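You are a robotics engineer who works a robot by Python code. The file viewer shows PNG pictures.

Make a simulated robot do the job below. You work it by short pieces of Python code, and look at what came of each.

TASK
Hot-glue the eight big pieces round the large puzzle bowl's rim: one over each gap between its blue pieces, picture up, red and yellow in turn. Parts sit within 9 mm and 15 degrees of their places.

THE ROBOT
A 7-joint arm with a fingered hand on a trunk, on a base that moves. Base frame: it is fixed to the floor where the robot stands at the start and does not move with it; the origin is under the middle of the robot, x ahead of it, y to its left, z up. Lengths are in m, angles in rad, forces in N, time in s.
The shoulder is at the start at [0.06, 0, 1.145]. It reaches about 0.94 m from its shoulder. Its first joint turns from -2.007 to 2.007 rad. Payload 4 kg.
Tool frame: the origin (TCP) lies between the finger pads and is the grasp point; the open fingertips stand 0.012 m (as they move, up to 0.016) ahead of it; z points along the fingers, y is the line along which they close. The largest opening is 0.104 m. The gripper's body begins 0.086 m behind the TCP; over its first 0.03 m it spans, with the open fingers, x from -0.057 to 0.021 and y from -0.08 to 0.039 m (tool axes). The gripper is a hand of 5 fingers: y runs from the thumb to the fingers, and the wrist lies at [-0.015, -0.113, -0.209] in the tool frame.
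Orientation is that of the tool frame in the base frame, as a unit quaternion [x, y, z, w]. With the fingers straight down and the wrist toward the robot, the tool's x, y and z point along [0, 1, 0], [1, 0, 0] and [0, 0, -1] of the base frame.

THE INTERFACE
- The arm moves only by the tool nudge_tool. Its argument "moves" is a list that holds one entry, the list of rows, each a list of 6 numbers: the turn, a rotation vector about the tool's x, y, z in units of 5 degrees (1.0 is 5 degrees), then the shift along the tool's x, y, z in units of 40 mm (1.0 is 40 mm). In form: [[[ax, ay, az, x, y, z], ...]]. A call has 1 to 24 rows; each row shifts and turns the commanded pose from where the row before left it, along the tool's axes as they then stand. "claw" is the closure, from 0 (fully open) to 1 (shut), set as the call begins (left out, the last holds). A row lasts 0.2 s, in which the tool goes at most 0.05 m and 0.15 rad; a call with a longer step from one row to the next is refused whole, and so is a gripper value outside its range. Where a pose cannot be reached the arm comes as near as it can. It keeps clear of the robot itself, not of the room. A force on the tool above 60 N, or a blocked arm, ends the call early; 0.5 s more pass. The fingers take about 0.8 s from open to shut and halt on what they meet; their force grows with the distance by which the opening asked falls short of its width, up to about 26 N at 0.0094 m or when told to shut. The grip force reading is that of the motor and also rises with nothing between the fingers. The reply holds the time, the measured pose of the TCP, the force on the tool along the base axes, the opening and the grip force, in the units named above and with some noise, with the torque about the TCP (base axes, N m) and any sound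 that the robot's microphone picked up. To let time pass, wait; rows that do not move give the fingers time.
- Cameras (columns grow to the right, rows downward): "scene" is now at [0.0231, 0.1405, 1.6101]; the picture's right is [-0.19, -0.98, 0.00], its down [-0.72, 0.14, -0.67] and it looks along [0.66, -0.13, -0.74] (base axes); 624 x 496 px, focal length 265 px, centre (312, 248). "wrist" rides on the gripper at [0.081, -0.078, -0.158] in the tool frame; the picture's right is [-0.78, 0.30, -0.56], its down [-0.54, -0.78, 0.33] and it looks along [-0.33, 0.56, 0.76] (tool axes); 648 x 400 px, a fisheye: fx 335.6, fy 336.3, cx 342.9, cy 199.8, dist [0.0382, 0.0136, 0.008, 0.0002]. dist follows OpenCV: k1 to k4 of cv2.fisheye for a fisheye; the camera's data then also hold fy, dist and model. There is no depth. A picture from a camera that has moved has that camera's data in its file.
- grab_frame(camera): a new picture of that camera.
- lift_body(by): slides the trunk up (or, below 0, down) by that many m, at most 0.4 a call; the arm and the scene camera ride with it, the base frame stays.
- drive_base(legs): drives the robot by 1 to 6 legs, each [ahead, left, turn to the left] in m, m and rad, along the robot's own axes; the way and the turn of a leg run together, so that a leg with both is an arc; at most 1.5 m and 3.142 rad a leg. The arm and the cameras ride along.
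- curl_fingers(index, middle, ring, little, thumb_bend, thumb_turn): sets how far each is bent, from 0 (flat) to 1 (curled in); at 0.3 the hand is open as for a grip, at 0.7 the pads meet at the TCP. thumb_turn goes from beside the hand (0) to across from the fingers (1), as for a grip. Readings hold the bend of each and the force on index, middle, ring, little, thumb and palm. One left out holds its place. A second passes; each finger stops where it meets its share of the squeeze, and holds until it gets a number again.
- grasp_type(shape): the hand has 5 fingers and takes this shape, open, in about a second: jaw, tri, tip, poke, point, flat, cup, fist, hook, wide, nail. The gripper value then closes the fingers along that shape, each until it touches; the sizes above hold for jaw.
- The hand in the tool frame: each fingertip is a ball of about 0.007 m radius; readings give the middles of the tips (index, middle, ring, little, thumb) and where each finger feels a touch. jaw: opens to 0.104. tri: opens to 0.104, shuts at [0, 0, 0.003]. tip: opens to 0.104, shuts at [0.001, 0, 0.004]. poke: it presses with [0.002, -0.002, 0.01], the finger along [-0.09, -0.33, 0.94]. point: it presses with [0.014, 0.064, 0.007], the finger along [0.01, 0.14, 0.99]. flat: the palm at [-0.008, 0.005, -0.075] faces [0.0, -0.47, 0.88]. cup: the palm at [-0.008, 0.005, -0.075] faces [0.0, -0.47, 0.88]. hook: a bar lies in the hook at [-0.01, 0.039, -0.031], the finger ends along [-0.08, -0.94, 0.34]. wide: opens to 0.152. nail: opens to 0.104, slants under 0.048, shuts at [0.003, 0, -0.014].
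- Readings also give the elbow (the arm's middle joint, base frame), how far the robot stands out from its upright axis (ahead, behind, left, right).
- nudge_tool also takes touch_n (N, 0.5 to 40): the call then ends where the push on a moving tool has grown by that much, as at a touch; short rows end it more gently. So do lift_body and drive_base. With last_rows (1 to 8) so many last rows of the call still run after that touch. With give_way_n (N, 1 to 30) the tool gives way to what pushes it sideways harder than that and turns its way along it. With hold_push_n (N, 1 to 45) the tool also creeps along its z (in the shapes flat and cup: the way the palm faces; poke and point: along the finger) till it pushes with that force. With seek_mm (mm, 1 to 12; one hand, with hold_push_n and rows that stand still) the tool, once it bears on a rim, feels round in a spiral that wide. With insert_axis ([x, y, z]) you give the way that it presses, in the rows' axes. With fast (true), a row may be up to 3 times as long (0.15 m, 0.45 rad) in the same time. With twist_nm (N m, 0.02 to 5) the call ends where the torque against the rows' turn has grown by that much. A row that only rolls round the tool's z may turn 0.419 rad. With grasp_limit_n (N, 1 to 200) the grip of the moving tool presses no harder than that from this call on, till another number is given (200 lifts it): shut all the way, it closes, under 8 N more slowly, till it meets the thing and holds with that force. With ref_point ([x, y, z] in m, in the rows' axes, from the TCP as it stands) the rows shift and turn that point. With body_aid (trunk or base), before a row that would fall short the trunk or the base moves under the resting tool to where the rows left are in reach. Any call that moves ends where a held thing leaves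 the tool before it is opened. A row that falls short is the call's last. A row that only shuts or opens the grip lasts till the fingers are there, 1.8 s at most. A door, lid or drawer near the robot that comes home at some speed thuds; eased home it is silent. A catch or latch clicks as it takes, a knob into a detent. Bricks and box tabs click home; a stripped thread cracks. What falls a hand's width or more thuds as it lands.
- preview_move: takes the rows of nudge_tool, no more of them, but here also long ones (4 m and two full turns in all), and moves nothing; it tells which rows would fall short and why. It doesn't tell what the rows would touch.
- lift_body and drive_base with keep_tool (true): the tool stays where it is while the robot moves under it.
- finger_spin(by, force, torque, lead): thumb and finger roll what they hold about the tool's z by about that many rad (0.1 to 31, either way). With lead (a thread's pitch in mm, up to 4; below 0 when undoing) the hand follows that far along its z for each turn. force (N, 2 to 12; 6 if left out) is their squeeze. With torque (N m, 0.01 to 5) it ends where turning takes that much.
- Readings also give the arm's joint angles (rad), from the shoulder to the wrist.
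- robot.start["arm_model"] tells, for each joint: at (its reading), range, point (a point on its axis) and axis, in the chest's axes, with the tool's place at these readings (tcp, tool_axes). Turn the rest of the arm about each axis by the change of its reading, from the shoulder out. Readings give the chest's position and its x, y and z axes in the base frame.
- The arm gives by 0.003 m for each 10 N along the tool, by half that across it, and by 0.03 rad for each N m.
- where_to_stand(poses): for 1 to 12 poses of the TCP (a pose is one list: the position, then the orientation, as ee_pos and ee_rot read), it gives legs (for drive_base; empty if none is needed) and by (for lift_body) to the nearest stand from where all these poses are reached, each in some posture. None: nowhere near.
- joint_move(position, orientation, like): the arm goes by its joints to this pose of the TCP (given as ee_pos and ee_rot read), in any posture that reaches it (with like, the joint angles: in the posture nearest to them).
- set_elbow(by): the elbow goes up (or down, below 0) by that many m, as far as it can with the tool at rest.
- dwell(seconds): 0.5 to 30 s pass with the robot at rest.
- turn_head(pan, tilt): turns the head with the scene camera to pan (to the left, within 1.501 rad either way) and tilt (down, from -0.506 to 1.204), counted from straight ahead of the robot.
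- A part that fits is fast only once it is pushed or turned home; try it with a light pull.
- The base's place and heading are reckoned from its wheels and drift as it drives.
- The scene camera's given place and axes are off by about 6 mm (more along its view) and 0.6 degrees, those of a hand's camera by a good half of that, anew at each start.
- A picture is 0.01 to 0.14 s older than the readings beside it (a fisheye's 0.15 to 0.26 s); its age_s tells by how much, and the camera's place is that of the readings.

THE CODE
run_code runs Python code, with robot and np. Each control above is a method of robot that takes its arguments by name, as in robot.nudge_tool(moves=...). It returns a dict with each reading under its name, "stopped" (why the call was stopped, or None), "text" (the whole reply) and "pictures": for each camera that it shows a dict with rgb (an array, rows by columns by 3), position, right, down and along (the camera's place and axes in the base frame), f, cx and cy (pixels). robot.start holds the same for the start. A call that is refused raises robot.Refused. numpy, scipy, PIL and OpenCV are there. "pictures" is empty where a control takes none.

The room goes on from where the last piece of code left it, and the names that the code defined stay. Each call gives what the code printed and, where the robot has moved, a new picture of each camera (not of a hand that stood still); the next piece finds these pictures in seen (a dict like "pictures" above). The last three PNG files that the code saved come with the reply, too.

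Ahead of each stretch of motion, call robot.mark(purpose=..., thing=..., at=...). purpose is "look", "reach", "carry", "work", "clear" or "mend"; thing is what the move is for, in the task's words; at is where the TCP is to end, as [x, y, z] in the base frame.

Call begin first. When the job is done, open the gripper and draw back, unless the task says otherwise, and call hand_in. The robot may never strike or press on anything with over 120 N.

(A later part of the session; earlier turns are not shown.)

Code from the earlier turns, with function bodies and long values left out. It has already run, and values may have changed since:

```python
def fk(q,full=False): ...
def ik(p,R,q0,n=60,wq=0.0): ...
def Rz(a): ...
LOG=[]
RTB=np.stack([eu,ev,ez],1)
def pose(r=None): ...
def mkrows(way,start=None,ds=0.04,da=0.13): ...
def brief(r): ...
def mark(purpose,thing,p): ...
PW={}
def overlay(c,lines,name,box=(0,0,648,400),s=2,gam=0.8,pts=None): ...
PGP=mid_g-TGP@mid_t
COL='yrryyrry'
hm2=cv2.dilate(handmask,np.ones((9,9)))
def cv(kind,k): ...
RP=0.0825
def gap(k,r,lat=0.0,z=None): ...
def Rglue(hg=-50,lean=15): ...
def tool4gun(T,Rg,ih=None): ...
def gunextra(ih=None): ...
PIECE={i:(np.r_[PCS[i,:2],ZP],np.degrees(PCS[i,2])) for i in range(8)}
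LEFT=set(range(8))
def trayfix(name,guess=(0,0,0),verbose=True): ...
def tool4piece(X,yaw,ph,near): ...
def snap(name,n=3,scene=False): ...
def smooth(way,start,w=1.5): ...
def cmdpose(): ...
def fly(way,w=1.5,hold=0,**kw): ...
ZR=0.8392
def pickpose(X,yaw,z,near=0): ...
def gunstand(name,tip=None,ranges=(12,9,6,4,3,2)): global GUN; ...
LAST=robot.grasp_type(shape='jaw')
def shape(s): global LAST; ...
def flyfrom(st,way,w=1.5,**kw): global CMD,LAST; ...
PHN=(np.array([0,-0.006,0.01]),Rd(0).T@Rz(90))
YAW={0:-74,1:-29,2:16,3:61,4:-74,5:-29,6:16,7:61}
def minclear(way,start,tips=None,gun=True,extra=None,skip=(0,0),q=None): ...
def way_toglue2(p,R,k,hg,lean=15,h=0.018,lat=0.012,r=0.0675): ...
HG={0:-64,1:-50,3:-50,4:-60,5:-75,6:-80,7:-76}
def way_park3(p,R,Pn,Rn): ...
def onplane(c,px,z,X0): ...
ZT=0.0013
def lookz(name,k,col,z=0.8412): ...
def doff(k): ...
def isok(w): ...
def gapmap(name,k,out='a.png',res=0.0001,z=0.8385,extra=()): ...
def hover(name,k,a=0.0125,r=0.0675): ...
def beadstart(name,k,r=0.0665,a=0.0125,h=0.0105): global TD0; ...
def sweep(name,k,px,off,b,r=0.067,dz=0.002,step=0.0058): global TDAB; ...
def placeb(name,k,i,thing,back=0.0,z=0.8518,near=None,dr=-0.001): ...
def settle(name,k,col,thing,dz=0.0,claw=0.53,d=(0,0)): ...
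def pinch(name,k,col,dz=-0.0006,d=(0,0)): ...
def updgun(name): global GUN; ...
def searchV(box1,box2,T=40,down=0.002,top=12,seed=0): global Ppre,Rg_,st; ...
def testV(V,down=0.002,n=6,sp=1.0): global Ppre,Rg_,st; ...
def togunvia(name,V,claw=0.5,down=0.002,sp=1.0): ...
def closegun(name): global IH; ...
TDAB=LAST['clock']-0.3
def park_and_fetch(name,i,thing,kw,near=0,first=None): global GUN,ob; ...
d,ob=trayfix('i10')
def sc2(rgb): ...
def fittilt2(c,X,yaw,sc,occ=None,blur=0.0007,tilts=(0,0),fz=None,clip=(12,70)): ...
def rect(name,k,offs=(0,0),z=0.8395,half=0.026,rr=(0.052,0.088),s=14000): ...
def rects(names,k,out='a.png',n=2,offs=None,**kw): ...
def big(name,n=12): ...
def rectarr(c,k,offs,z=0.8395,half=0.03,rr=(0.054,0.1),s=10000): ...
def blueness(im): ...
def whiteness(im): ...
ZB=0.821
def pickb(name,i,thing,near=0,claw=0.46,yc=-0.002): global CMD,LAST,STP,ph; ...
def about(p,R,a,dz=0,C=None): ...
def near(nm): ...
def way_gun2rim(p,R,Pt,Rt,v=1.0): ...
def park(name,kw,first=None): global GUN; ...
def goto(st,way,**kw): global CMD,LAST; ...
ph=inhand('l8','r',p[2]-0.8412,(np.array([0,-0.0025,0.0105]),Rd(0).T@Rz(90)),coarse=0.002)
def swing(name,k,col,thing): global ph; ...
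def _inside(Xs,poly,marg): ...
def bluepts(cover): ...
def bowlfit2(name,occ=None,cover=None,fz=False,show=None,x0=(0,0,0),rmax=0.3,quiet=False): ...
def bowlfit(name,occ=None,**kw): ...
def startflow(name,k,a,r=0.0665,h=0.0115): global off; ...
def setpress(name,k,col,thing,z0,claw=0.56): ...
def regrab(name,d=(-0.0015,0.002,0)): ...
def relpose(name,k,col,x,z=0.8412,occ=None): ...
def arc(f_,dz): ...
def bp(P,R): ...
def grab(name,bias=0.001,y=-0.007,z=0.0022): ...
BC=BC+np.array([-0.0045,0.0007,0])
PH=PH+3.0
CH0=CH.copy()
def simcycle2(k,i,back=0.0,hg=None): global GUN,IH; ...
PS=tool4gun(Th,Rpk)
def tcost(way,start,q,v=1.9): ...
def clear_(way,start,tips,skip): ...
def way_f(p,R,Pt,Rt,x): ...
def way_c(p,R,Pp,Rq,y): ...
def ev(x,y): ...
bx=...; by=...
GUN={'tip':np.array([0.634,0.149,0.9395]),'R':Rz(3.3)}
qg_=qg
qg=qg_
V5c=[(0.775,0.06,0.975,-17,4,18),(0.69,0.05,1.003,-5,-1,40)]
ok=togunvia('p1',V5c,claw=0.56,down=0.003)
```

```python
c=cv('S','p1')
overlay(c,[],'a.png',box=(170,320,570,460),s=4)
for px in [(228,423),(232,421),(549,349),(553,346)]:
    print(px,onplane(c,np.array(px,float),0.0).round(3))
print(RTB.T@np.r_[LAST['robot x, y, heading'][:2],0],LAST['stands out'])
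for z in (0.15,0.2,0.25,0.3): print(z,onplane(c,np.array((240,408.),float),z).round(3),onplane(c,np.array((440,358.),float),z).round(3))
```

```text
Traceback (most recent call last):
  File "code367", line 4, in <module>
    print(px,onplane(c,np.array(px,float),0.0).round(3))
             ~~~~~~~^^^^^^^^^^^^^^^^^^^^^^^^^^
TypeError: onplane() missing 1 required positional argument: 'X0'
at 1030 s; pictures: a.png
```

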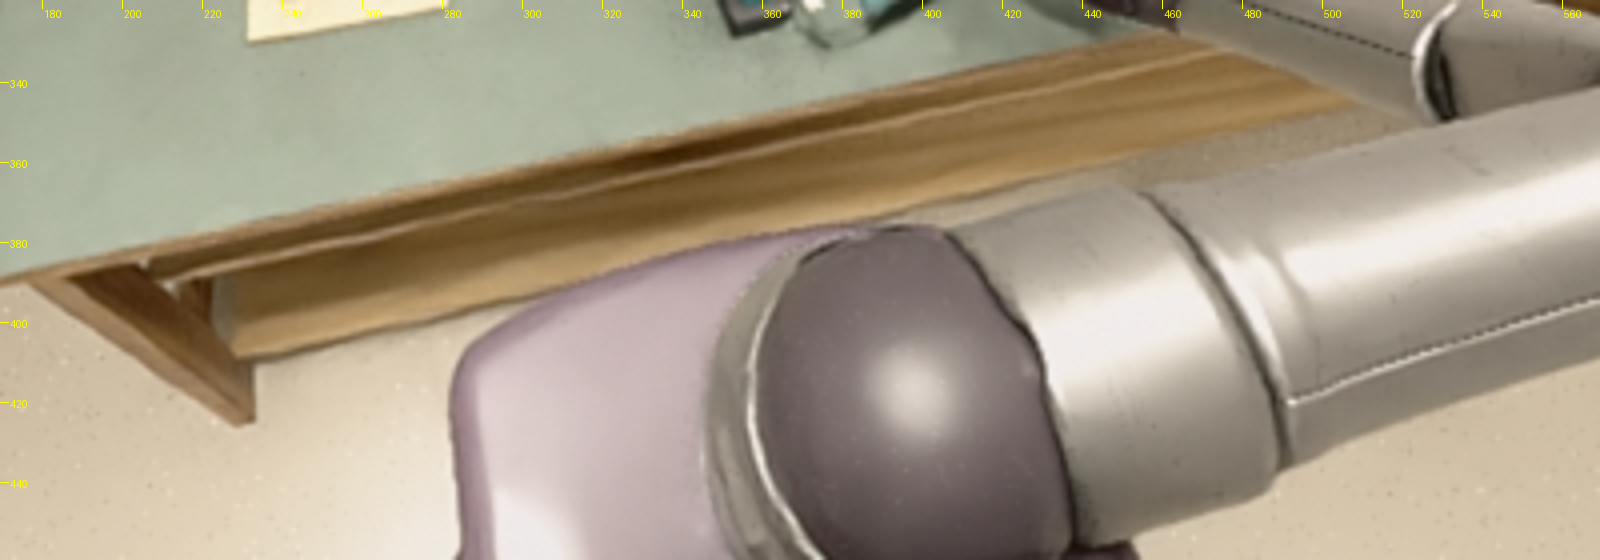

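```python
def sp_(px,z): 
    d=c['along']+c['right']*(px[0]-c['cx'])/c['f']+c['down']*(px[1]-c['cy'])/c['f']; return c['position']+d*(z-c['position'][2])/d[2]
for px in [(226,426),(233,424),(549,349)]: print(px,sp_(px,0).round(3))
print(RTB.T@np.r_[LAST['robot x, y, heading'][:2],0],LAST['stands out'],c['position'])
for z in (0.1,0.15,0.2,0.25,0.3): print(z,sp_((240,408),z).round(3),sp_((440,363),z).round(3))
for z in (0.3,0.6,0.8,0.9,1.0,1.05): print('purple',z,sp_((340,382),z).round(3),sp_((282,420),z).round(3))
```

```text
(226, 426) [0.441 0.752 0.   ]
(233, 424) [0.443 0.717 0.   ]
(549, 349) [ 0.47  -1.161  0.   ]
[0.1225 0.2213 0.    ] [0.47, 0.276, 0.276, 0.425] [0.1394 0.349  1.6147]
0.1 [0.486 0.66  0.1  ] [ 0.496 -0.424  0.1  ]
0.15 [0.475 0.65  0.15 ] [ 0.484 -0.399  0.15 ]
0.2 [0.463 0.64  0.2  ] [ 0.473 -0.373  0.2  ]
0.25 [0.452 0.63  0.25 ] [ 0.461 -0.348  0.25 ]
0.3 [0.44  0.619 0.3  ] [ 0.449 -0.322  0.3  ]
purple 0.3 [0.459 0.168 0.3  ] [0.362 0.446 0.3  ]
purple 0.6 [0.386 0.209 0.6  ] [0.311 0.424 0.6  ]
purple 0.8 [0.337 0.237 0.8  ] [0.277 0.409 0.8  ]
purple 0.9 [0.313 0.251 0.9  ] [0.26  0.402 0.9  ]
purple 1.0 [0.289 0.264 1.   ] [0.243 0.394 1.   ]
purple 1.05 [0.277 0.271 1.05 ] [0.235 0.391 1.05 ]
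at 1030 s; pictures: none, as the robot has not moved
```

```python
G_before=dict(GUN); x_before=bowlfit2('p1',None,rmax=0.6)
mark('reach','glue gun',pose()[0])
LAST=robot.drive_base(legs=[[0.033,-0.02,0]],keep_tool=True); LOG.append(LAST); brief(LAST); CMD=None
print(LAST['robot x, y, heading'],RTB.T@np.r_[LAST['robot x, y, heading'][:2],0]); print(LAST['text'][:200])
snap('p2',4,scene=True); gunstand('p2'); print(G_before['tip'],GUN['tip']); x_after=bowlfit2('p2',None,rmax=0.6)
```

```text
p1 bowl dx,dy,dphi,dz [-0.66 -1.69  0.16  0.  ] corr 0.61 n 6908
t=1031.4 stop=None p=[0.5151 0.073  0.8916] ypr=[  5.9 -10.3  74.7] F=[-0.3 -0.5 -0.7] w=0.0956 gf=0.1 bend=[0.31, 0.3, 0.3, 0.32, 0.34, 0.97] ff=[0.1, 0.0, 0.0, 0.0, 0.0, 0.1]
   q=[1.611, 1.461, 0.665, 1.7, 0.456, 1.129, -1.288] elbow=[ 0.204  -0.1481  1.187 ] chest=[0.159  0.1971 1.1478]
[0.2043, 0.1544, -0.266] [0.1565 0.2027 0.    ]
clock: 1031.4
ee_pos: [0.5162, -0.0651, 0.8916]
ee_rot: [0.568, 0.554, 0.507, -0.337]
contact_force: [-0.4, -0.4, -0.7]
ft_torque: [-0.03, 0.0, -0.02]
grip_width: 0.0956
grasp_force: 0.1
shape: jaw
be
track [0.6335 0.149  0.9397] [4.4 0.1 0. ] n 102 / 104 med 0.25 inl 0.97
[0.6348 0.1478 0.9395] [0.6335 0.149  0.9395]
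p2 bowl dx,dy,dphi,dz [-1.43 -1.04  0.25  0.  ] corr 0.61 n 6909
at 1032 s; pictures: scene, wrist
```

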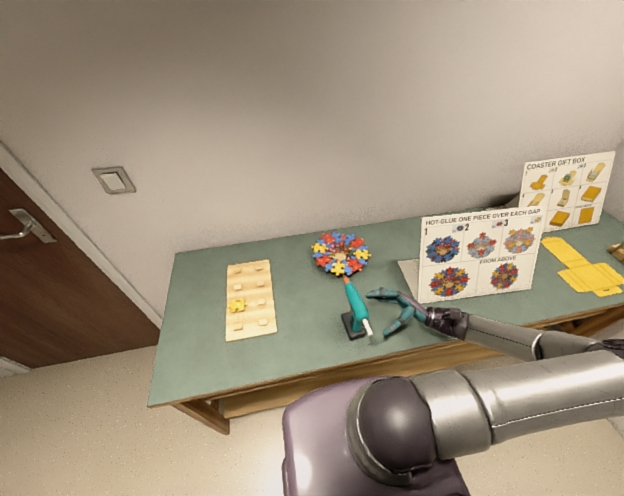

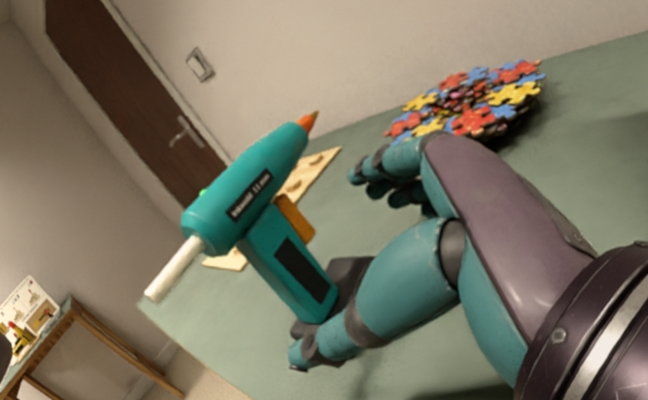

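```python
CH=CH0+[0.0332,-0.0197,0]; BC=BC+np.array([-0.001,0.0,0])
HG[7]=-67
Pp,Rq=tool4piece(gap(7,RP),PH+45*7,PHN,61); Pp[2]=0.852
for d in (0,0.004,0.008):
    r=robot.where_to_stand(poses=[bp(Pp+[d,-d/3,0],Rq)]); print(d,r['text'][:160])
ok=grab('p3',bias=0.0005,y=-0.0075,z=0.0025); print(ok,LAST['finger forces'])
```

```text
0 legs: [[0.0, -0.15, 0.0]]
by: 0.0
0.004 legs: [[0.0, -0.15, 0.0]]
by: 0.0
0.008 legs: [[0.0, -0.15, 0.0]]
by: 0.0
t=1035.2 stop=None p=[0.508  0.1331 0.87  ] ypr=[  7.  -10.9  74.7] F=[-0.4  0.6 -0.5] w=0.0956 gf=0.1 bend=[0.31, 0.3, 0.3, 0.32, 0.34, 0.97] ff=[0.0, 0.1, 0.0, 0.0, 0.0, 0.0]
   q=[1.602, 1.529, 0.654, 1.813, 0.449, 0.991, -1.377] elbow=[ 0.2069 -0.1521  1.1642] chest=[0.1593 0.1971 1.1478]
   err mm [-0.7  0.4 -2. ] deg [ 0.05 -0.3  -0.24]
   rows 6  took 3.8
   offset [-0.0002 -0.0071  0.0005]
t=1039.4 stop=None p=[0.509  0.1334 0.8713] ypr=[  7.  -10.9  74.7] F=[-0.8 -1.7 -0.9] w=0.0493 gf=8.3 bend=[0.35, 0.57, 0.51, 0.44, 0.59, 1.0] ff=[1.4, 3.4, 0.0, 0.0, 4.7, 0.0]
   q=[1.602, 1.531, 0.654, 1.812, 0.449, 0.99, -1.379] elbow=[ 0.2069 -0.149   1.1629] chest=[0.1592 0.1969 1.1478]
[[0.0061, 0.0518, 0.0057], [-0.0107, 0.0241, 0.0039], [-0.0278, 0.0329, -0.0002], [-0.0431, 0.0425, -0.012], [-0.0013, -0.0212, 0.003]] [[0.0096, 0.0438, -0.0064], [-0.0104, 0.019, 0.004], None, None, [-0.0012, -0.0154, 0.0028]]
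track [0.6358 0.1483 0.9403] [ 4.8 -0.2  0.6] n 93 / 104 med 0.26 inl 0.97
   tip px [360.4  64. ]
fingers on gun [[-0.078, 0.004, -0.0556], [-0.102, -0.0034, -0.0761], [-0.1483, -0.0035, -0.0755]]
False [1.4, 3.4, 0.0, 0.0, 4.7, 0.0]
at 1039 s; pictures: scene, wrist
```

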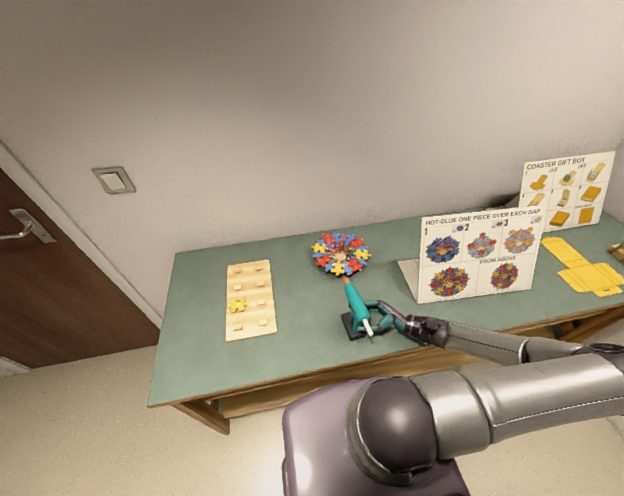

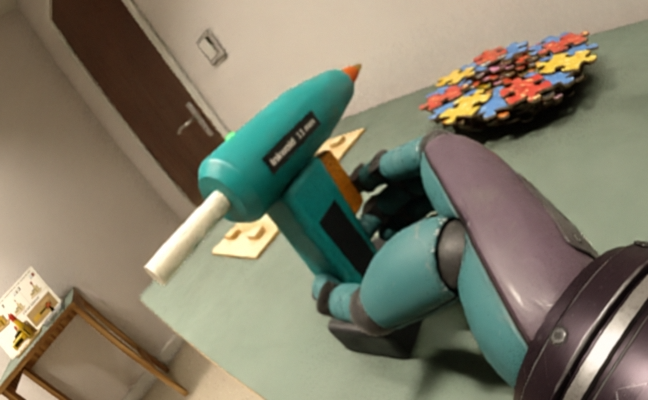

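```python
Pt,Rt=pickpose(*PIECE[4],0.85); stp=(np.r_[Pt[:2],ZB],Rt)
st=cmdpose()
def prev(path,st):
    idx=np.unique(np.round(np.linspace(0,len(path)-1,min(24,len(path)))).astype(int))
    return robot.preview_move(moves=[mkrows([path[i] for i in idx],start=st,ds=9,da=9)])['text']
for d in (0,0.004,0.008,0.012):
    P_=Pp+[d,-d/3,0]
    path=smooth(way_f(*st,Pt,Rt,bx),st,1.5)+smooth(way_c(*stp,P_,Rq,by),stp,1.5)
    print(d,len(path),prev(path,st)[:600]); print(ik(P_-CH,Rq,[0.39,1.53,0.27,0.34,0.39,1.29,-1.67],n=200))
```

```text
0 24 every row is in reach
fingertips at the last pose, as now bent (base frame): [[0.906, -0.116, 0.846], [0.903, -0.148, 0.847], [0.921, -0.151, 0.851], [0.94, -0.153, 0.863], [0.867, -0.177, 0.849]]
(array([ 0.393 ,  1.5221,  0.2702,  0.3547,  0.3905,  1.2791, -1.6729]), np.float64(4.485496633249825e-05))
0.004 24 every row is in reach
fingertips at the last pose, as now bent (base frame): [[0.91, -0.119, 0.846], [0.907, -0.15, 0.847], [0.925, -0.153, 0.851], [0.944, -0.155, 0.863], [0.87, -0.179, 0.849]]
(array([ 0.3827,  1.5569,  0.268 ,  0.2809,  0.3885,  1.3136, -1.6581]), np.float64(3.5710179507812554e-05))
0.008 25 every row is in reach
fingertips at the last pose, as now bent (base frame): [[0.913, -0.121, 0.846], [0.91, -0.153, 0.847], [0.928, -0.156, 0.851], [0.947, -0.158, 0.863], [0.874, -0.182, 0.849]]
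(array([ 0.3686,  1.6062,  0.2657,  0.1769,  0.3864,  1.3623, -1.6376]), np.float64(5.953290949550076e-05))
0.012 25 every row is in reach
fingertips at the last pose, as now bent (base frame): [[0.917, -0.124, 0.846], [0.914, -0.155, 0.847], [0.932, -0.158, 0.851], [0.951, -0.16, 0.863], [0.877, -0.184, 0.849]]
(array([ 0.3521,  1.6645,  0.2614,  0.0549,  0.3876,  1.4167, -1.6144]), np.float64(0.0014062947295448746))
at 1039 s; pictures: scene, wrist
```

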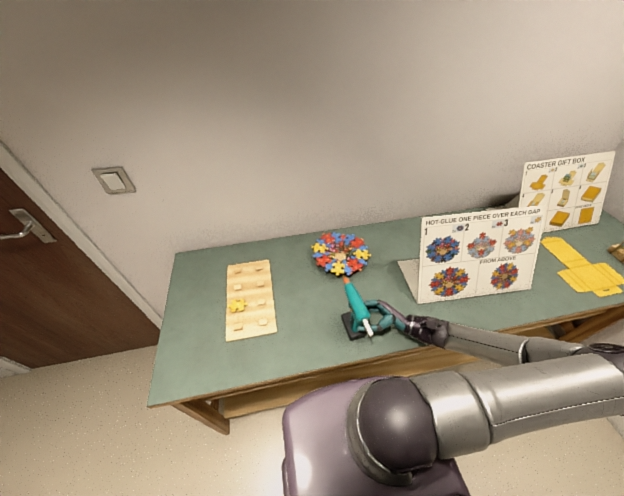

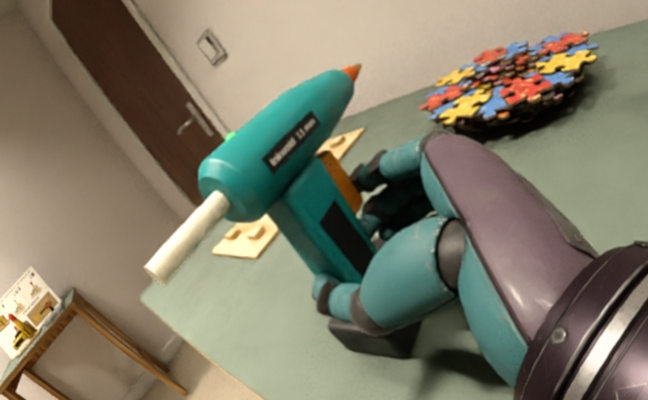

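```python
gunstand('p3',ranges=(4,3,2)); o=GUN['R'].T@(PW['p3'][0]-GUN['tip'])-PGP; print(o)
d=np.array([0.003,-0.0075,0.002])-o; d[0]-=0.0005; print(d)
ok=regrab('p3b',d=tuple(d)); print(ok,LAST['finger forces'])
```

```text
track [0.6357 0.1491 0.9396] [5. 0. 0.] n 92 / 104 med 0.24 inl 0.97
[-0.0014 -0.0056  0.0008]
[ 0.0039 -0.0019  0.0012]
t=1041.3 stop=None p=[0.5131 0.1298 0.8711] ypr=[  7.  -10.9  74.7] F=[-0.9 -0.1  0.3] w=0.0963 gf=0.2 bend=[0.32, 0.33, 0.33, 0.33, 0.33, 0.98] ff=[0.0, 0.0, 0.1, 0.1, 0.0, 0.0]
   q=[1.593, 1.529, 0.66, 1.803, 0.452, 0.993, -1.372] elbow=[ 0.2081 -0.1484  1.1639] chest=[0.1593 0.1971 1.1478]
[[0.0057, 0.0567, 0.0029], [-0.0112, 0.0551, 0.0038], [-0.027, 0.0561, -0.0002], [-0.0436, 0.0541, -0.0178], [0.0008, -0.0548, 0.0026]] None
track [0.6348 0.1483 0.9393] [5.5 0.  0.1] n 94 / 104 med 0.22 inl 0.99
   offset [ 0.0023 -0.0075  0.0015]
t=1045.3 stop=None p=[0.513  0.1301 0.8707] ypr=[  7.  -10.9  74.7] F=[ 1.5 -0.5  0. ] w=0.0421 gf=7.0 bend=[0.42, 0.61, 0.56, 0.56, 0.56, 1.0] ff=[3.9, 3.6, 0.0, 0.0, 6.7, 0.1]
   q=[1.593, 1.529, 0.66, 1.803, 0.452, 0.993, -1.372] elbow=[ 0.2081 -0.1484  1.1639] chest=[0.1593 0.197  1.1478]
[[0.006, 0.0446, 0.004], [-0.0113, 0.0185, 0.0036], [-0.0262, 0.0262, 0.0003], [-0.0427, 0.0281, -0.0126], [0.0012, -0.0242, 0.0039]] [[0.0068, 0.039, 0.0036], [-0.0093, 0.0141, 0.0039], None, None, [-0.0011, -0.0193, 0.0021]]
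track [0.6345 0.1471 0.9397] [ 4.9 -0.1  0.5] n 94 / 104 med 0.26 inl 0.98
   tip px [356.4  67.9]
fingers on gun [[-0.0808, -0.0, -0.0558], [-0.1031, -0.006, -0.0769], [-0.1474, -0.0041, -0.073]]
True [3.9, 3.6, 0.0, 0.0, 6.7, 0.1]
at 1045 s; pictures: scene, wrist
```

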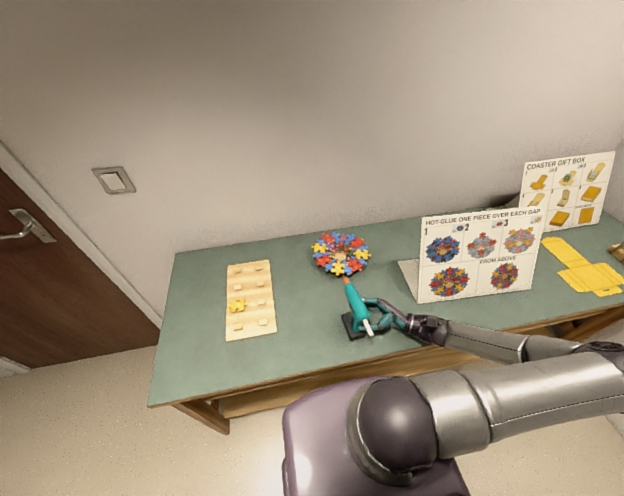

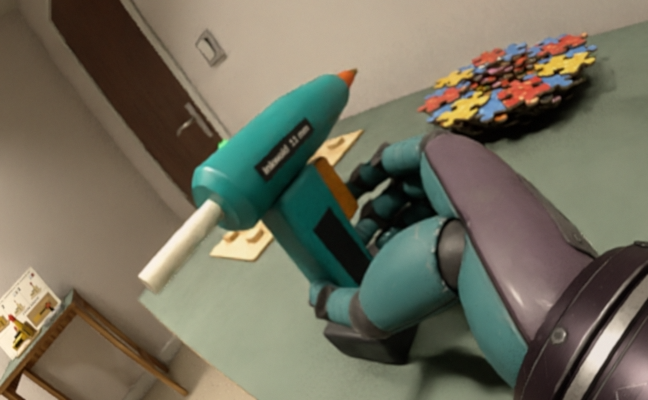

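```python
st=cmdpose()
for a in (-0.0135,0.0135):
    o=Rz(PH+45*7).T@(doff(7)+Rz(HG[7]+60)@[0.004,0,0]); w=way_toglue2(*st,7,HG[7],lat=a-o[1],r=0.0665-o[0])
    q=minclear(w,st,None,False,gunextra(),(3,2)); print(o,(fk(q,True)[2][[3,5]]+CH).round(2).tolist(),isok(w))
    s2=tool4gun(gap(7,0.0665-o[0],-a*1.2-o[1],ZR+0.011),Rglue(HG[7],15))
    q=minclear([(s2[0],s2[1],0.005)],w[-1][:2],None,False,gunextra(),(0,0),q)
    q=minclear(way_park3(*s2,*PS),s2,None,False,gunextra(),(1,2),q)
```

```text
rows 20 {'table': (28, 3), 'card': (32, 17), 'bowl': (36, 17)} ik 0.0002 dq [0.3 0.2 0.1 0.2 0.4 0.3 0.6] q [ 1.18  1.27  0.92  1.78  1.53  0.3  -0.06]
[0.0066 0.0036 0.    ] [[0.35, -0.11, 1.25], [0.59, 0.0, 1.03]] True
   rows 8 {'table': (50, 6), 'card': (32, 0), 'bowl': (5, 6)} ik 0.0001 dq [0.1 0.1 0.  0.  0.2 0.1 0.2] q [ 1.13  1.32  0.95  1.78  1.75  0.26 -0.3 ]
   rows 10 {'table': (20, 7), 'card': (59, 1), 'bowl': (16, 1)} ik 0.0001 dq [0.4 0.2 0.4 0.4 1.  0.7 1.1] q [ 1.59  1.43  0.55  1.94  0.67  0.92 -1.52]
   rows 20 {'table': (28, 3), 'card': (55, 16), 'bowl': (36, 17)} ik 0.0002 dq [0.2 0.2 0.2 0.2 0.5 0.3 0.5] q [ 1.17  1.35  1.01  1.79  1.72  0.2  -0.3 ]
[0.0066 0.0036 0.    ] [[0.35, -0.12, 1.22], [0.6, 0.03, 1.03]] True
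   rows 8 {'table': (50, 6), 'card': (29, 7), 'bowl': (5, 6)} ik 0.0001 dq [0.1 0.  0.1 0.  0.2 0.1 0.2] q [ 1.2   1.32  0.95  1.78  1.47  0.27 -0.06]
   rows 10 {'table': (20, 7), 'card': (31, 1), 'bowl': (16, 1)} ik 0.0001 dq [0.5 0.2 0.3 0.4 1.  0.6 1.1] q [ 1.7   1.51  0.65  1.94  0.49  0.85 -1.38]
at 1045 s; pictures: scene, wrist
```

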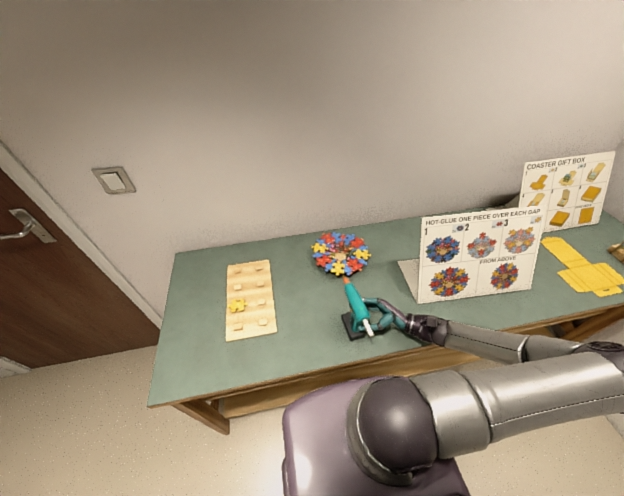

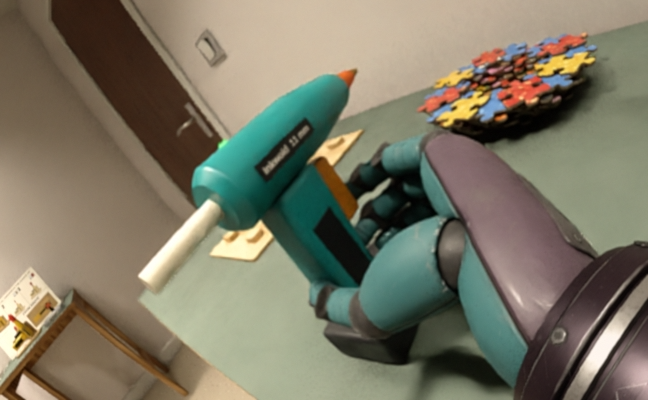

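```python
off=hover('p4',7,a=-0.0135,r=0.0665); print(bowlfit2('p4',hm2))
```

```text
rows 20 {'table': (28, 3), 'card': (32, 17), 'bowl': (36, 17)} ik 0.0002 dq [0.3 0.2 0.1 0.2 0.4 0.3 0.6] q [ 1.18  1.27  0.92  1.78  1.53  0.3  -0.06]
t=1050.7 stop=None p=[0.7973 0.1134 0.9739] ypr=[ -9.4  69.9 132.9] F=[ 0.3 -0.4 -4.5] w=0.0408 gf=14.5 bend=[0.42, 0.59, 0.56, 0.56, 0.58, 1.0] ff=[6.4, 7.7, 0.0, 0.1, 10.5, 0.0]
   q=[1.18, 1.283, 0.922, 1.785, 1.506, 0.302, -0.056] elbow=[ 0.346  -0.1105  1.249 ] chest=[0.1599 0.1985 1.148 ]
   err mm [-1.8  1.8 -0.7] deg [-0.16  0.15  0.46]
   rows 20  took 5.4
[[0.0067, 0.0433, 0.0045], [-0.0105, 0.0197, 0.0046], [-0.0262, 0.0262, 0.0003], [-0.0427, 0.0281, -0.0126], [0.0008, -0.0229, 0.0031]] [[0.0073, 0.0388, 0.004], [-0.01, 0.0158, 0.005], None, None, [-0.0012, -0.0176, 0.0029]]
track [0.8672 0.064  0.8576] [13.7 75.2 76. ] n 93 / 104 med 0.25 inl 0.97
   tip px [347.9  67.9]
tip in gap [ 0.0648 -0.0146  0.0193]
fingers on gun [[-0.084, -0.0015, -0.0554], [-0.1047, -0.0054, -0.0756], [-0.1485, -0.0061, -0.0706]]
ring offsets []
p4 bowl dx,dy,dphi,dz [ 0.38 -2.13  0.46 -0.  ] corr 0.95 n 4080
p4 bowl dx,dy,dphi,dz [ 0.38 -2.13  0.46 -0.  ] corr 0.95 n 4080
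[ 0.3803 -2.1347  0.4646 -0.    ]
at 1051 s; pictures: scene, wrist, a.png, b.png
```

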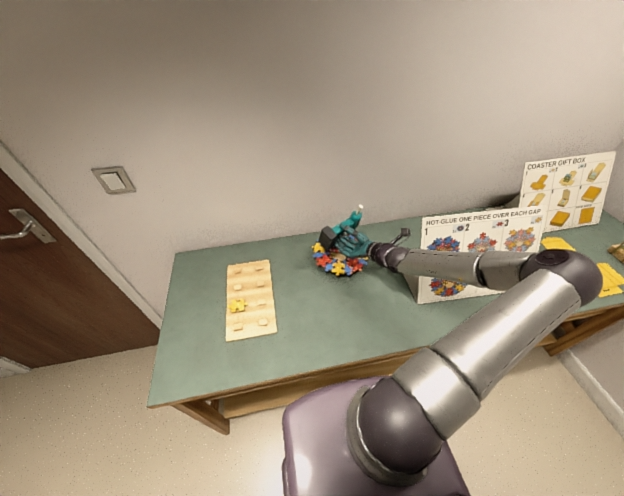

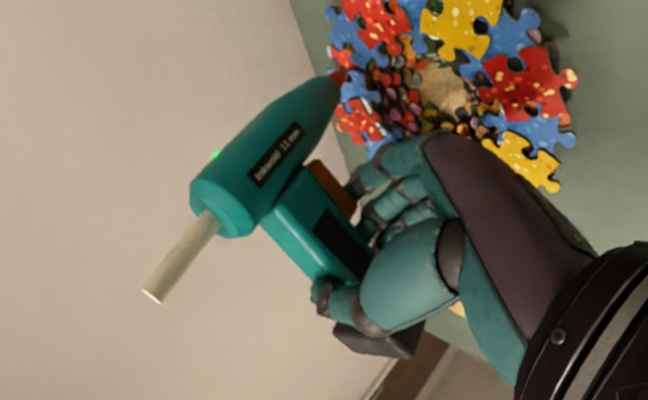

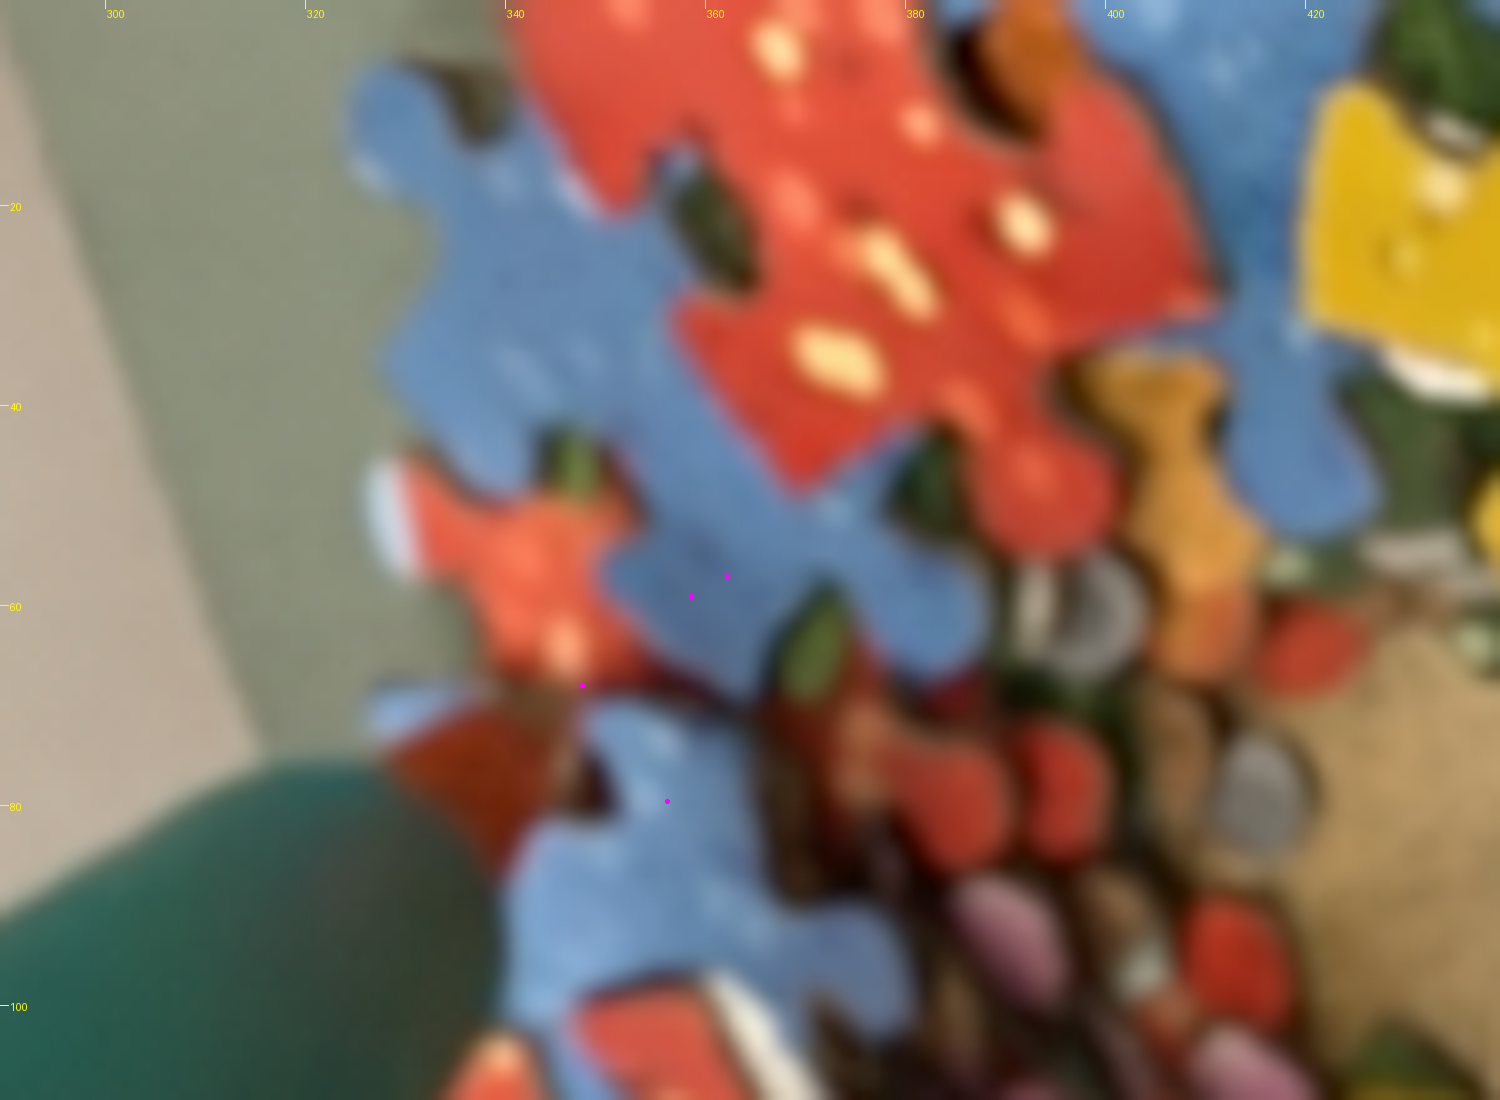

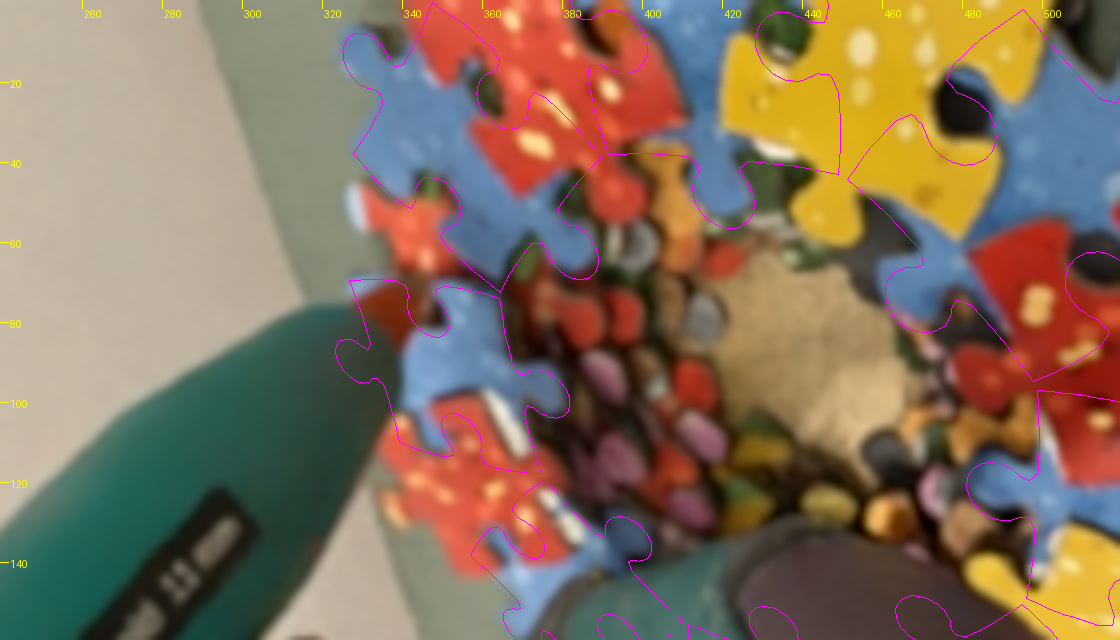

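```python
BC=BC+np.array([0.0003,-0.0018,0]); PH+=0.4
def fetch2(name,i,thing):
    global ob
    Pt,Rt=pickpose(*PIECE[i],0.85,0)
    mark('reach',thing,Pt)
    fly(way_f(*cmdpose(),Pt,Rt,bx),claw=0,grasp_limit_n=200)
    if LAST['stopped']: return False
    shape('tri')
    snap(name+'b',2,scene=True)
    d,ob=trayfix(name+'b'); print('age',LAST['clock']-TDAB); return i in ob
def placeb2(name,k,i,thing,z=0.8518,dr=0.0):
    Pp,Rq=tool4piece(gap(k,RP+dr),PH+45*k,ph,YAW[k]); Pp[2]=z
    w=way_c(*STP,Pp,Rq,by); minclear(w,STP,skip=(2,0))
    mark('carry',thing,Pp)
    flyfrom(STP,w); LEFT.discard(i)
    print(LAST['fingertips'],LAST.get('touch'))
    if LAST['stopped']: return None
    r=lookz(name,k,COL[i],pose()[0][2]-ZT); print('z',PW[name][0][2],'age',LAST['clock']-TDAB); return r
print(LEFT)
T,Rg=startflow('p5',7,-0.013,r=0.067)
```

```text
{4}
t=1052.0 stop=None p=[0.7981 0.1094 0.9669] ypr=[ -9.4  69.9 132.9] F=[-0.2 -0.5 -3.1] w=0.0373 gf=26.0 bend=[0.44, 0.59, 0.57, 0.57, 0.59, 1.0] ff=[10.7, 12.6, 0.0, 0.3, 19.6, 0.0]
   q=[1.176, 1.299, 0.908, 1.773, 1.494, 0.311, -0.056] elbow=[ 0.3446 -0.1126  1.2435] chest=[0.1599 0.1985 1.148 ]
   err mm [ 0.6 -0.9  1.3] deg [0. 0. 0.]
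[[0.0062, 0.0415, 0.0038], [-0.0107, 0.0203, 0.0048], [-0.0267, 0.0251, -0.001], [-0.0431, 0.0268, -0.0121], [0.001, -0.0207, 0.0026]] [[0.0069, 0.0371, 0.0042], [-0.0099, 0.0167, 0.0049], None, None, [-0.0009, -0.0164, 0.0033]]
track [0.8662 0.0595 0.8492] [15.  75.9 77.9] n 90 / 104 med 0.26 inl 0.98
   tip px [352.   65.5]
tip in gap [ 0.0646 -0.0181  0.0109]
fingers on gun [[-0.0865, -0.0006, -0.0565], [-0.1047, -0.0039, -0.0763], [-0.1471, -0.0057, -0.0709]]
p5 bowl dx,dy,dphi,dz [ 3.26 -0.71  0.23  0.  ] corr 0.94 n 4215
dab would land [ 0.0673 -0.0156]
t=1052.9 stop=None p=[0.7981 0.1095 0.9669] ypr=[ -9.3  69.8 133.1] F=[ 0.1 -0.3 -3.6] w=0.0456 gf=19.0 bend=[0.43, 0.55, 0.57, 0.57, 0.6, 1.0] ff=[13.2, 7.8, 0.0, 0.0, 17.3, 0.0]
   q=[1.176, 1.297, 0.908, 1.773, 1.494, 0.311, -0.056] elbow=[ 0.3446 -0.1126  1.2435] chest=[0.1599 0.1985 1.148 ]
   tips [[0.006, 0.0418, 0.0048], [-0.0116, 0.0239, 0.0078], [-0.0267, 0.0251, -0.001], [-0.0431, 0.0268, -0.0121], [-0.0006, -0.0179, 0.0017]] touch [[0.0066, 0.0379, 0.0041], [-0.0117, 0.0181, 0.0079], None, None, [-0.0013, -0.0132, 0.0026]]
[[0.006, 0.0418, 0.0048], [-0.0116, 0.0239, 0.0078], [-0.0267, 0.0251, -0.001], [-0.0431, 0.0268, -0.0121], [-0.0006, -0.0179, 0.0017]] [[0.0066, 0.0379, 0.0041], [-0.0117, 0.0181, 0.0079], None, None, [-0.0013, -0.0132, 0.0026]]
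track [0.8666 0.058  0.8484] [13.8 73.4 81.4] n 86 / 104 med 0.25 inl 0.98
   tip px [351.5  63.1]
tip in gap [ 0.0655 -0.0194  0.0101]
fingers on gun [[-0.0878, -0.0003, -0.0573], [-0.103, -0.0026, -0.0774], [-0.1461, -0.006, -0.0711]]
dab would land [ 0.0683 -0.0169]
p5f bowl dx,dy,dphi,dz [ 2.86 -0.79  0.26  0.  ] corr 0.9 n 4215
at 1053 s; pictures: scene, wrist, a.png, b.png
```

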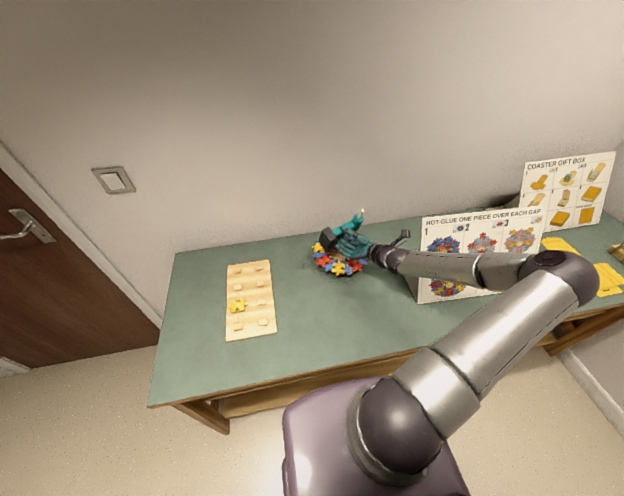

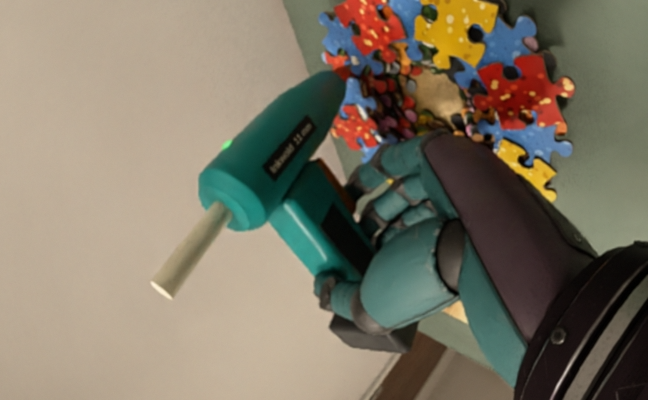

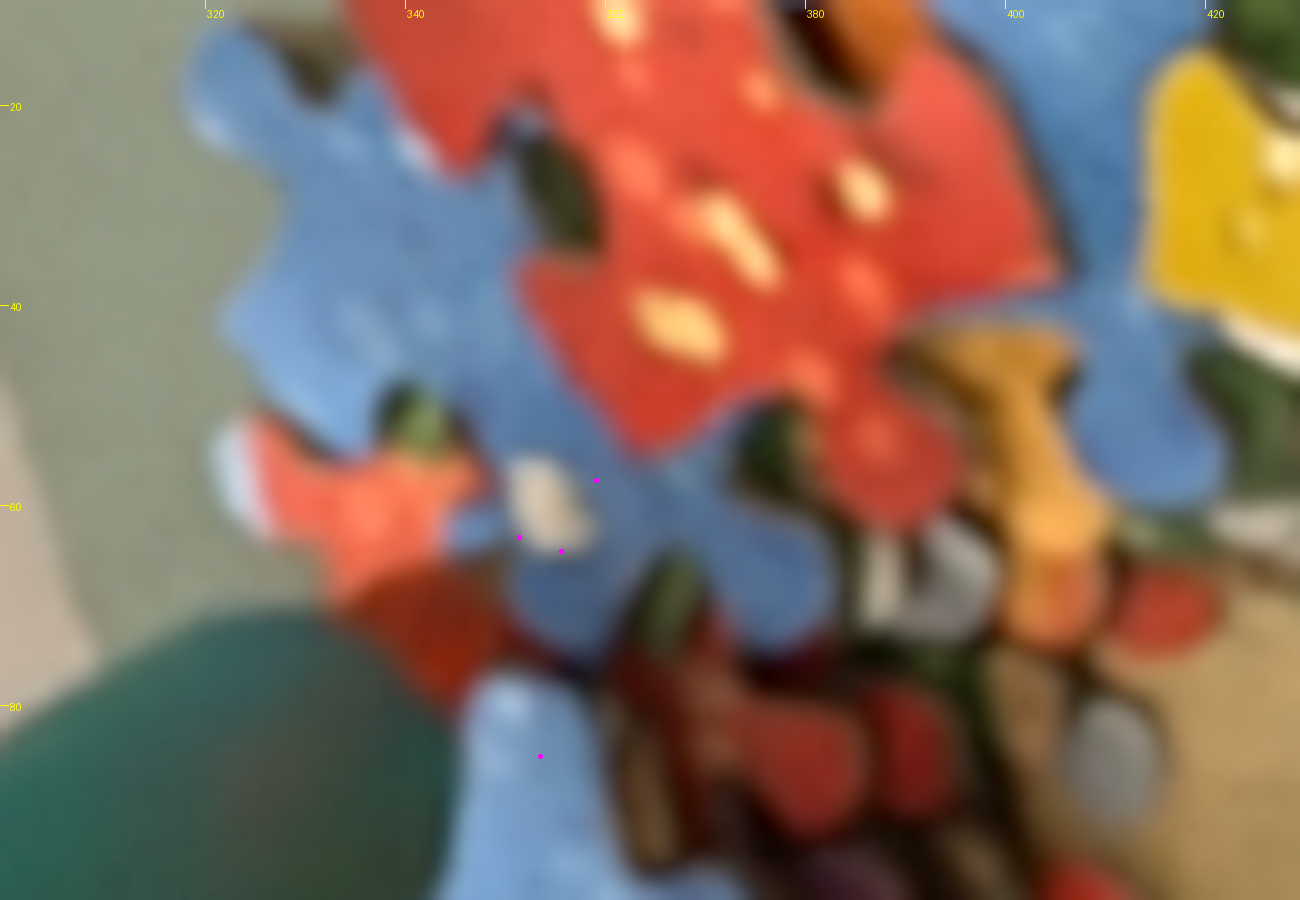

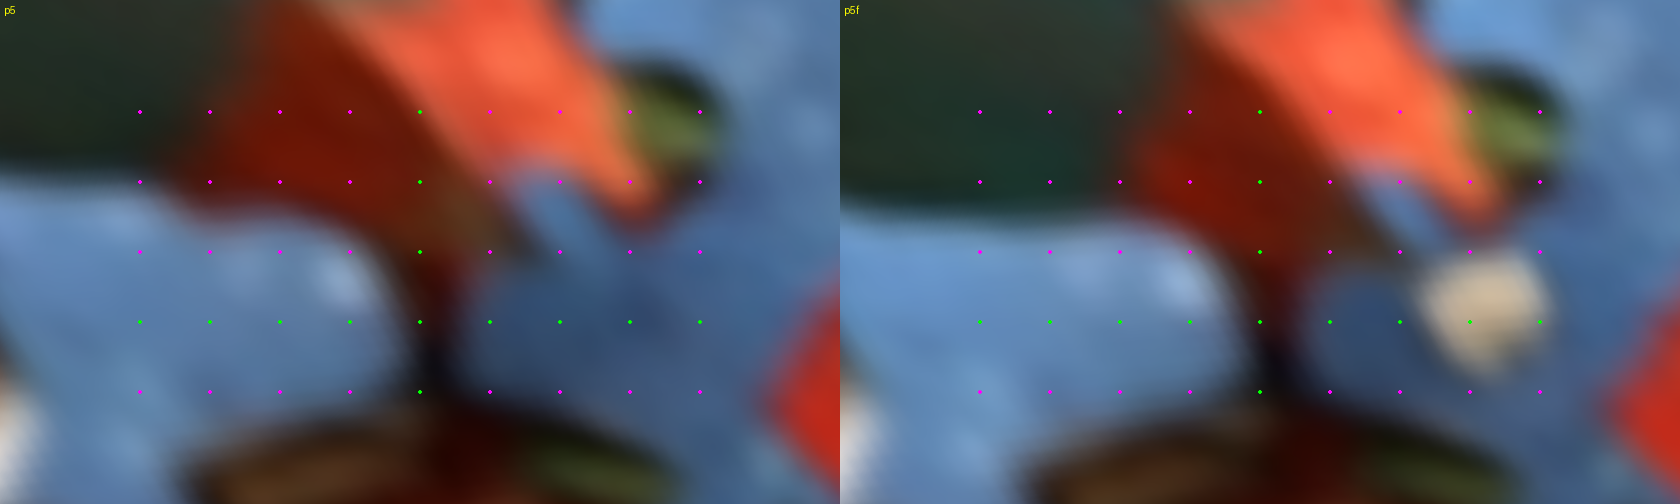

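```python
T,Rg=sweep('p5f',7,(354.3,60),off,0.0155,r=0.0672,dz=0.001,step=0.0043)
ok=park('p6',dict(grasp_limit_n=14))
if ok: print(fetch2('p6',4,'yellow piece'))
rects(['p5f','p5fs'],7,out='b.png',half=0.03,offs=[off,off])
```

```text
first dab [ 0.0658 -0.0165]
t=1054.9 stop=None p=[0.8117 0.1403 0.9678] ypr=[ -9.3  69.9 133.2] F=[ 0.3 -0.  -3.5] w=0.0456 gf=19.5 bend=[0.43, 0.54, 0.57, 0.57, 0.6, 1.0] ff=[13.3, 7.8, 0.1, 0.1, 17.6, 0.0]
   q=[1.136, 1.34, 0.963, 1.777, 1.71, 0.246, -0.279] elbow=[ 0.3608 -0.1095  1.227 ] chest=[0.1601 0.1986 1.148 ]
[[0.006, 0.0418, 0.0048], [-0.013, 0.0244, 0.0091], [-0.0267, 0.0251, -0.001], [-0.0431, 0.0268, -0.0121], [-0.0006, -0.0179, 0.0017]] [[0.0071, 0.0383, 0.0039], [-0.0109, 0.0203, 0.008], None, None, [-0.0011, -0.0131, 0.0025]]
track [0.8799 0.0897 0.8474] [15.2 72.6 82.9] n 89 / 104 med 0.26 inl 0.98
   tip px [350.4  63.5]
tip in gap [0.0659 0.015  0.0092]
fingers on gun [[-0.0887, -0.0008, -0.0573], [-0.1031, -0.0021, -0.079], [-0.147, -0.0056, -0.0712]]
   rows 11 {'table': (22, 8), 'card': (61, 3), 'bowl': (32, 3)} ik 0.0002 dq [0.4 0.2 0.4 0.4 1.  0.7 1.1] q [ 1.61  1.44  0.58  1.94  0.63  0.9  -1.51]
t=1057.5 stop=None p=[0.4973 0.1421 0.8725] ypr=[ 1.4 -7.3 73.8] F=[-0.8  0.2 -1. ] w=0.0487 gf=13.4 bend=[0.4, 0.52, 0.57, 0.57, 0.6, 1.0] ff=[7.9, 5.4, 0.2, 0.0, 13.8, 0.0]
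   q=[1.614, 1.452, 0.578, 1.937, 0.614, 0.899, -1.501] elbow=[ 0.1995 -0.1485  1.1858] chest=[0.1582 0.1975 1.1492]
   err mm [-0.9  0.3 -0.5] deg [ 0.29  0.17 -0.08]
   rows 11 fast took 2.6
track [0.6281 0.1513 0.9389] [2.7 1.2 2.1] n 93 / 104 med 0.18 inl 1.0
   tip px [353.9  61.7]
base corners z [0.8017 0.8035 0.8    0.8017]
t=1061.5 stop=None p=[0.6681 0.4976 0.8522] ypr=[-3.3 -0.3 -0.2] F=[ 0.6 -0.2  0.5] w=0.0973 gf=0.0 bend=[0.31, 0.3, 0.3, 0.32, 0.34, 0.97] ff=[0.1, 0.0, 0.0, 0.1, 0.0, 0.0]
   q=[-0.169, 1.072, 0.733, 1.744, 1.257, -0.92, -1.044] elbow=[0.5207 0.2486 1.3157] chest=[0.1608 0.1993 1.1481]
   err mm [-1.2 -1.5  2.2] deg [-0.22 -0.27 -0.03]
   rows 13 fast took 4.0
t=1062.4 stop=None p=[0.6678 0.4977 0.8523] ypr=[-3.3 -0.3 -0.2] F=[ 0.1 -0.2  0.5] w=0.0988 gf=0.0 bend=[0.3, 0.3, 0.93, 0.93, 0.34, 0.97] ff=[0.0, 0.1, 0.1, 0.0, 0.0, 0.1]
   q=[-0.171, 1.072, 0.733, 1.745, 1.257, -0.922, -1.044] elbow=[0.5207 0.2486 1.3157] chest=[0.1608 0.1994 1.1482]
{4: ([2.8, -2.0], np.float64(-0.0), np.float64(0.89))} offset [ 2.7659 -2.0012  0.0146] rms 0.01
age 7.7999999999999545
True
at 1062 s; pictures: scene, wrist, a.png, b.png
```

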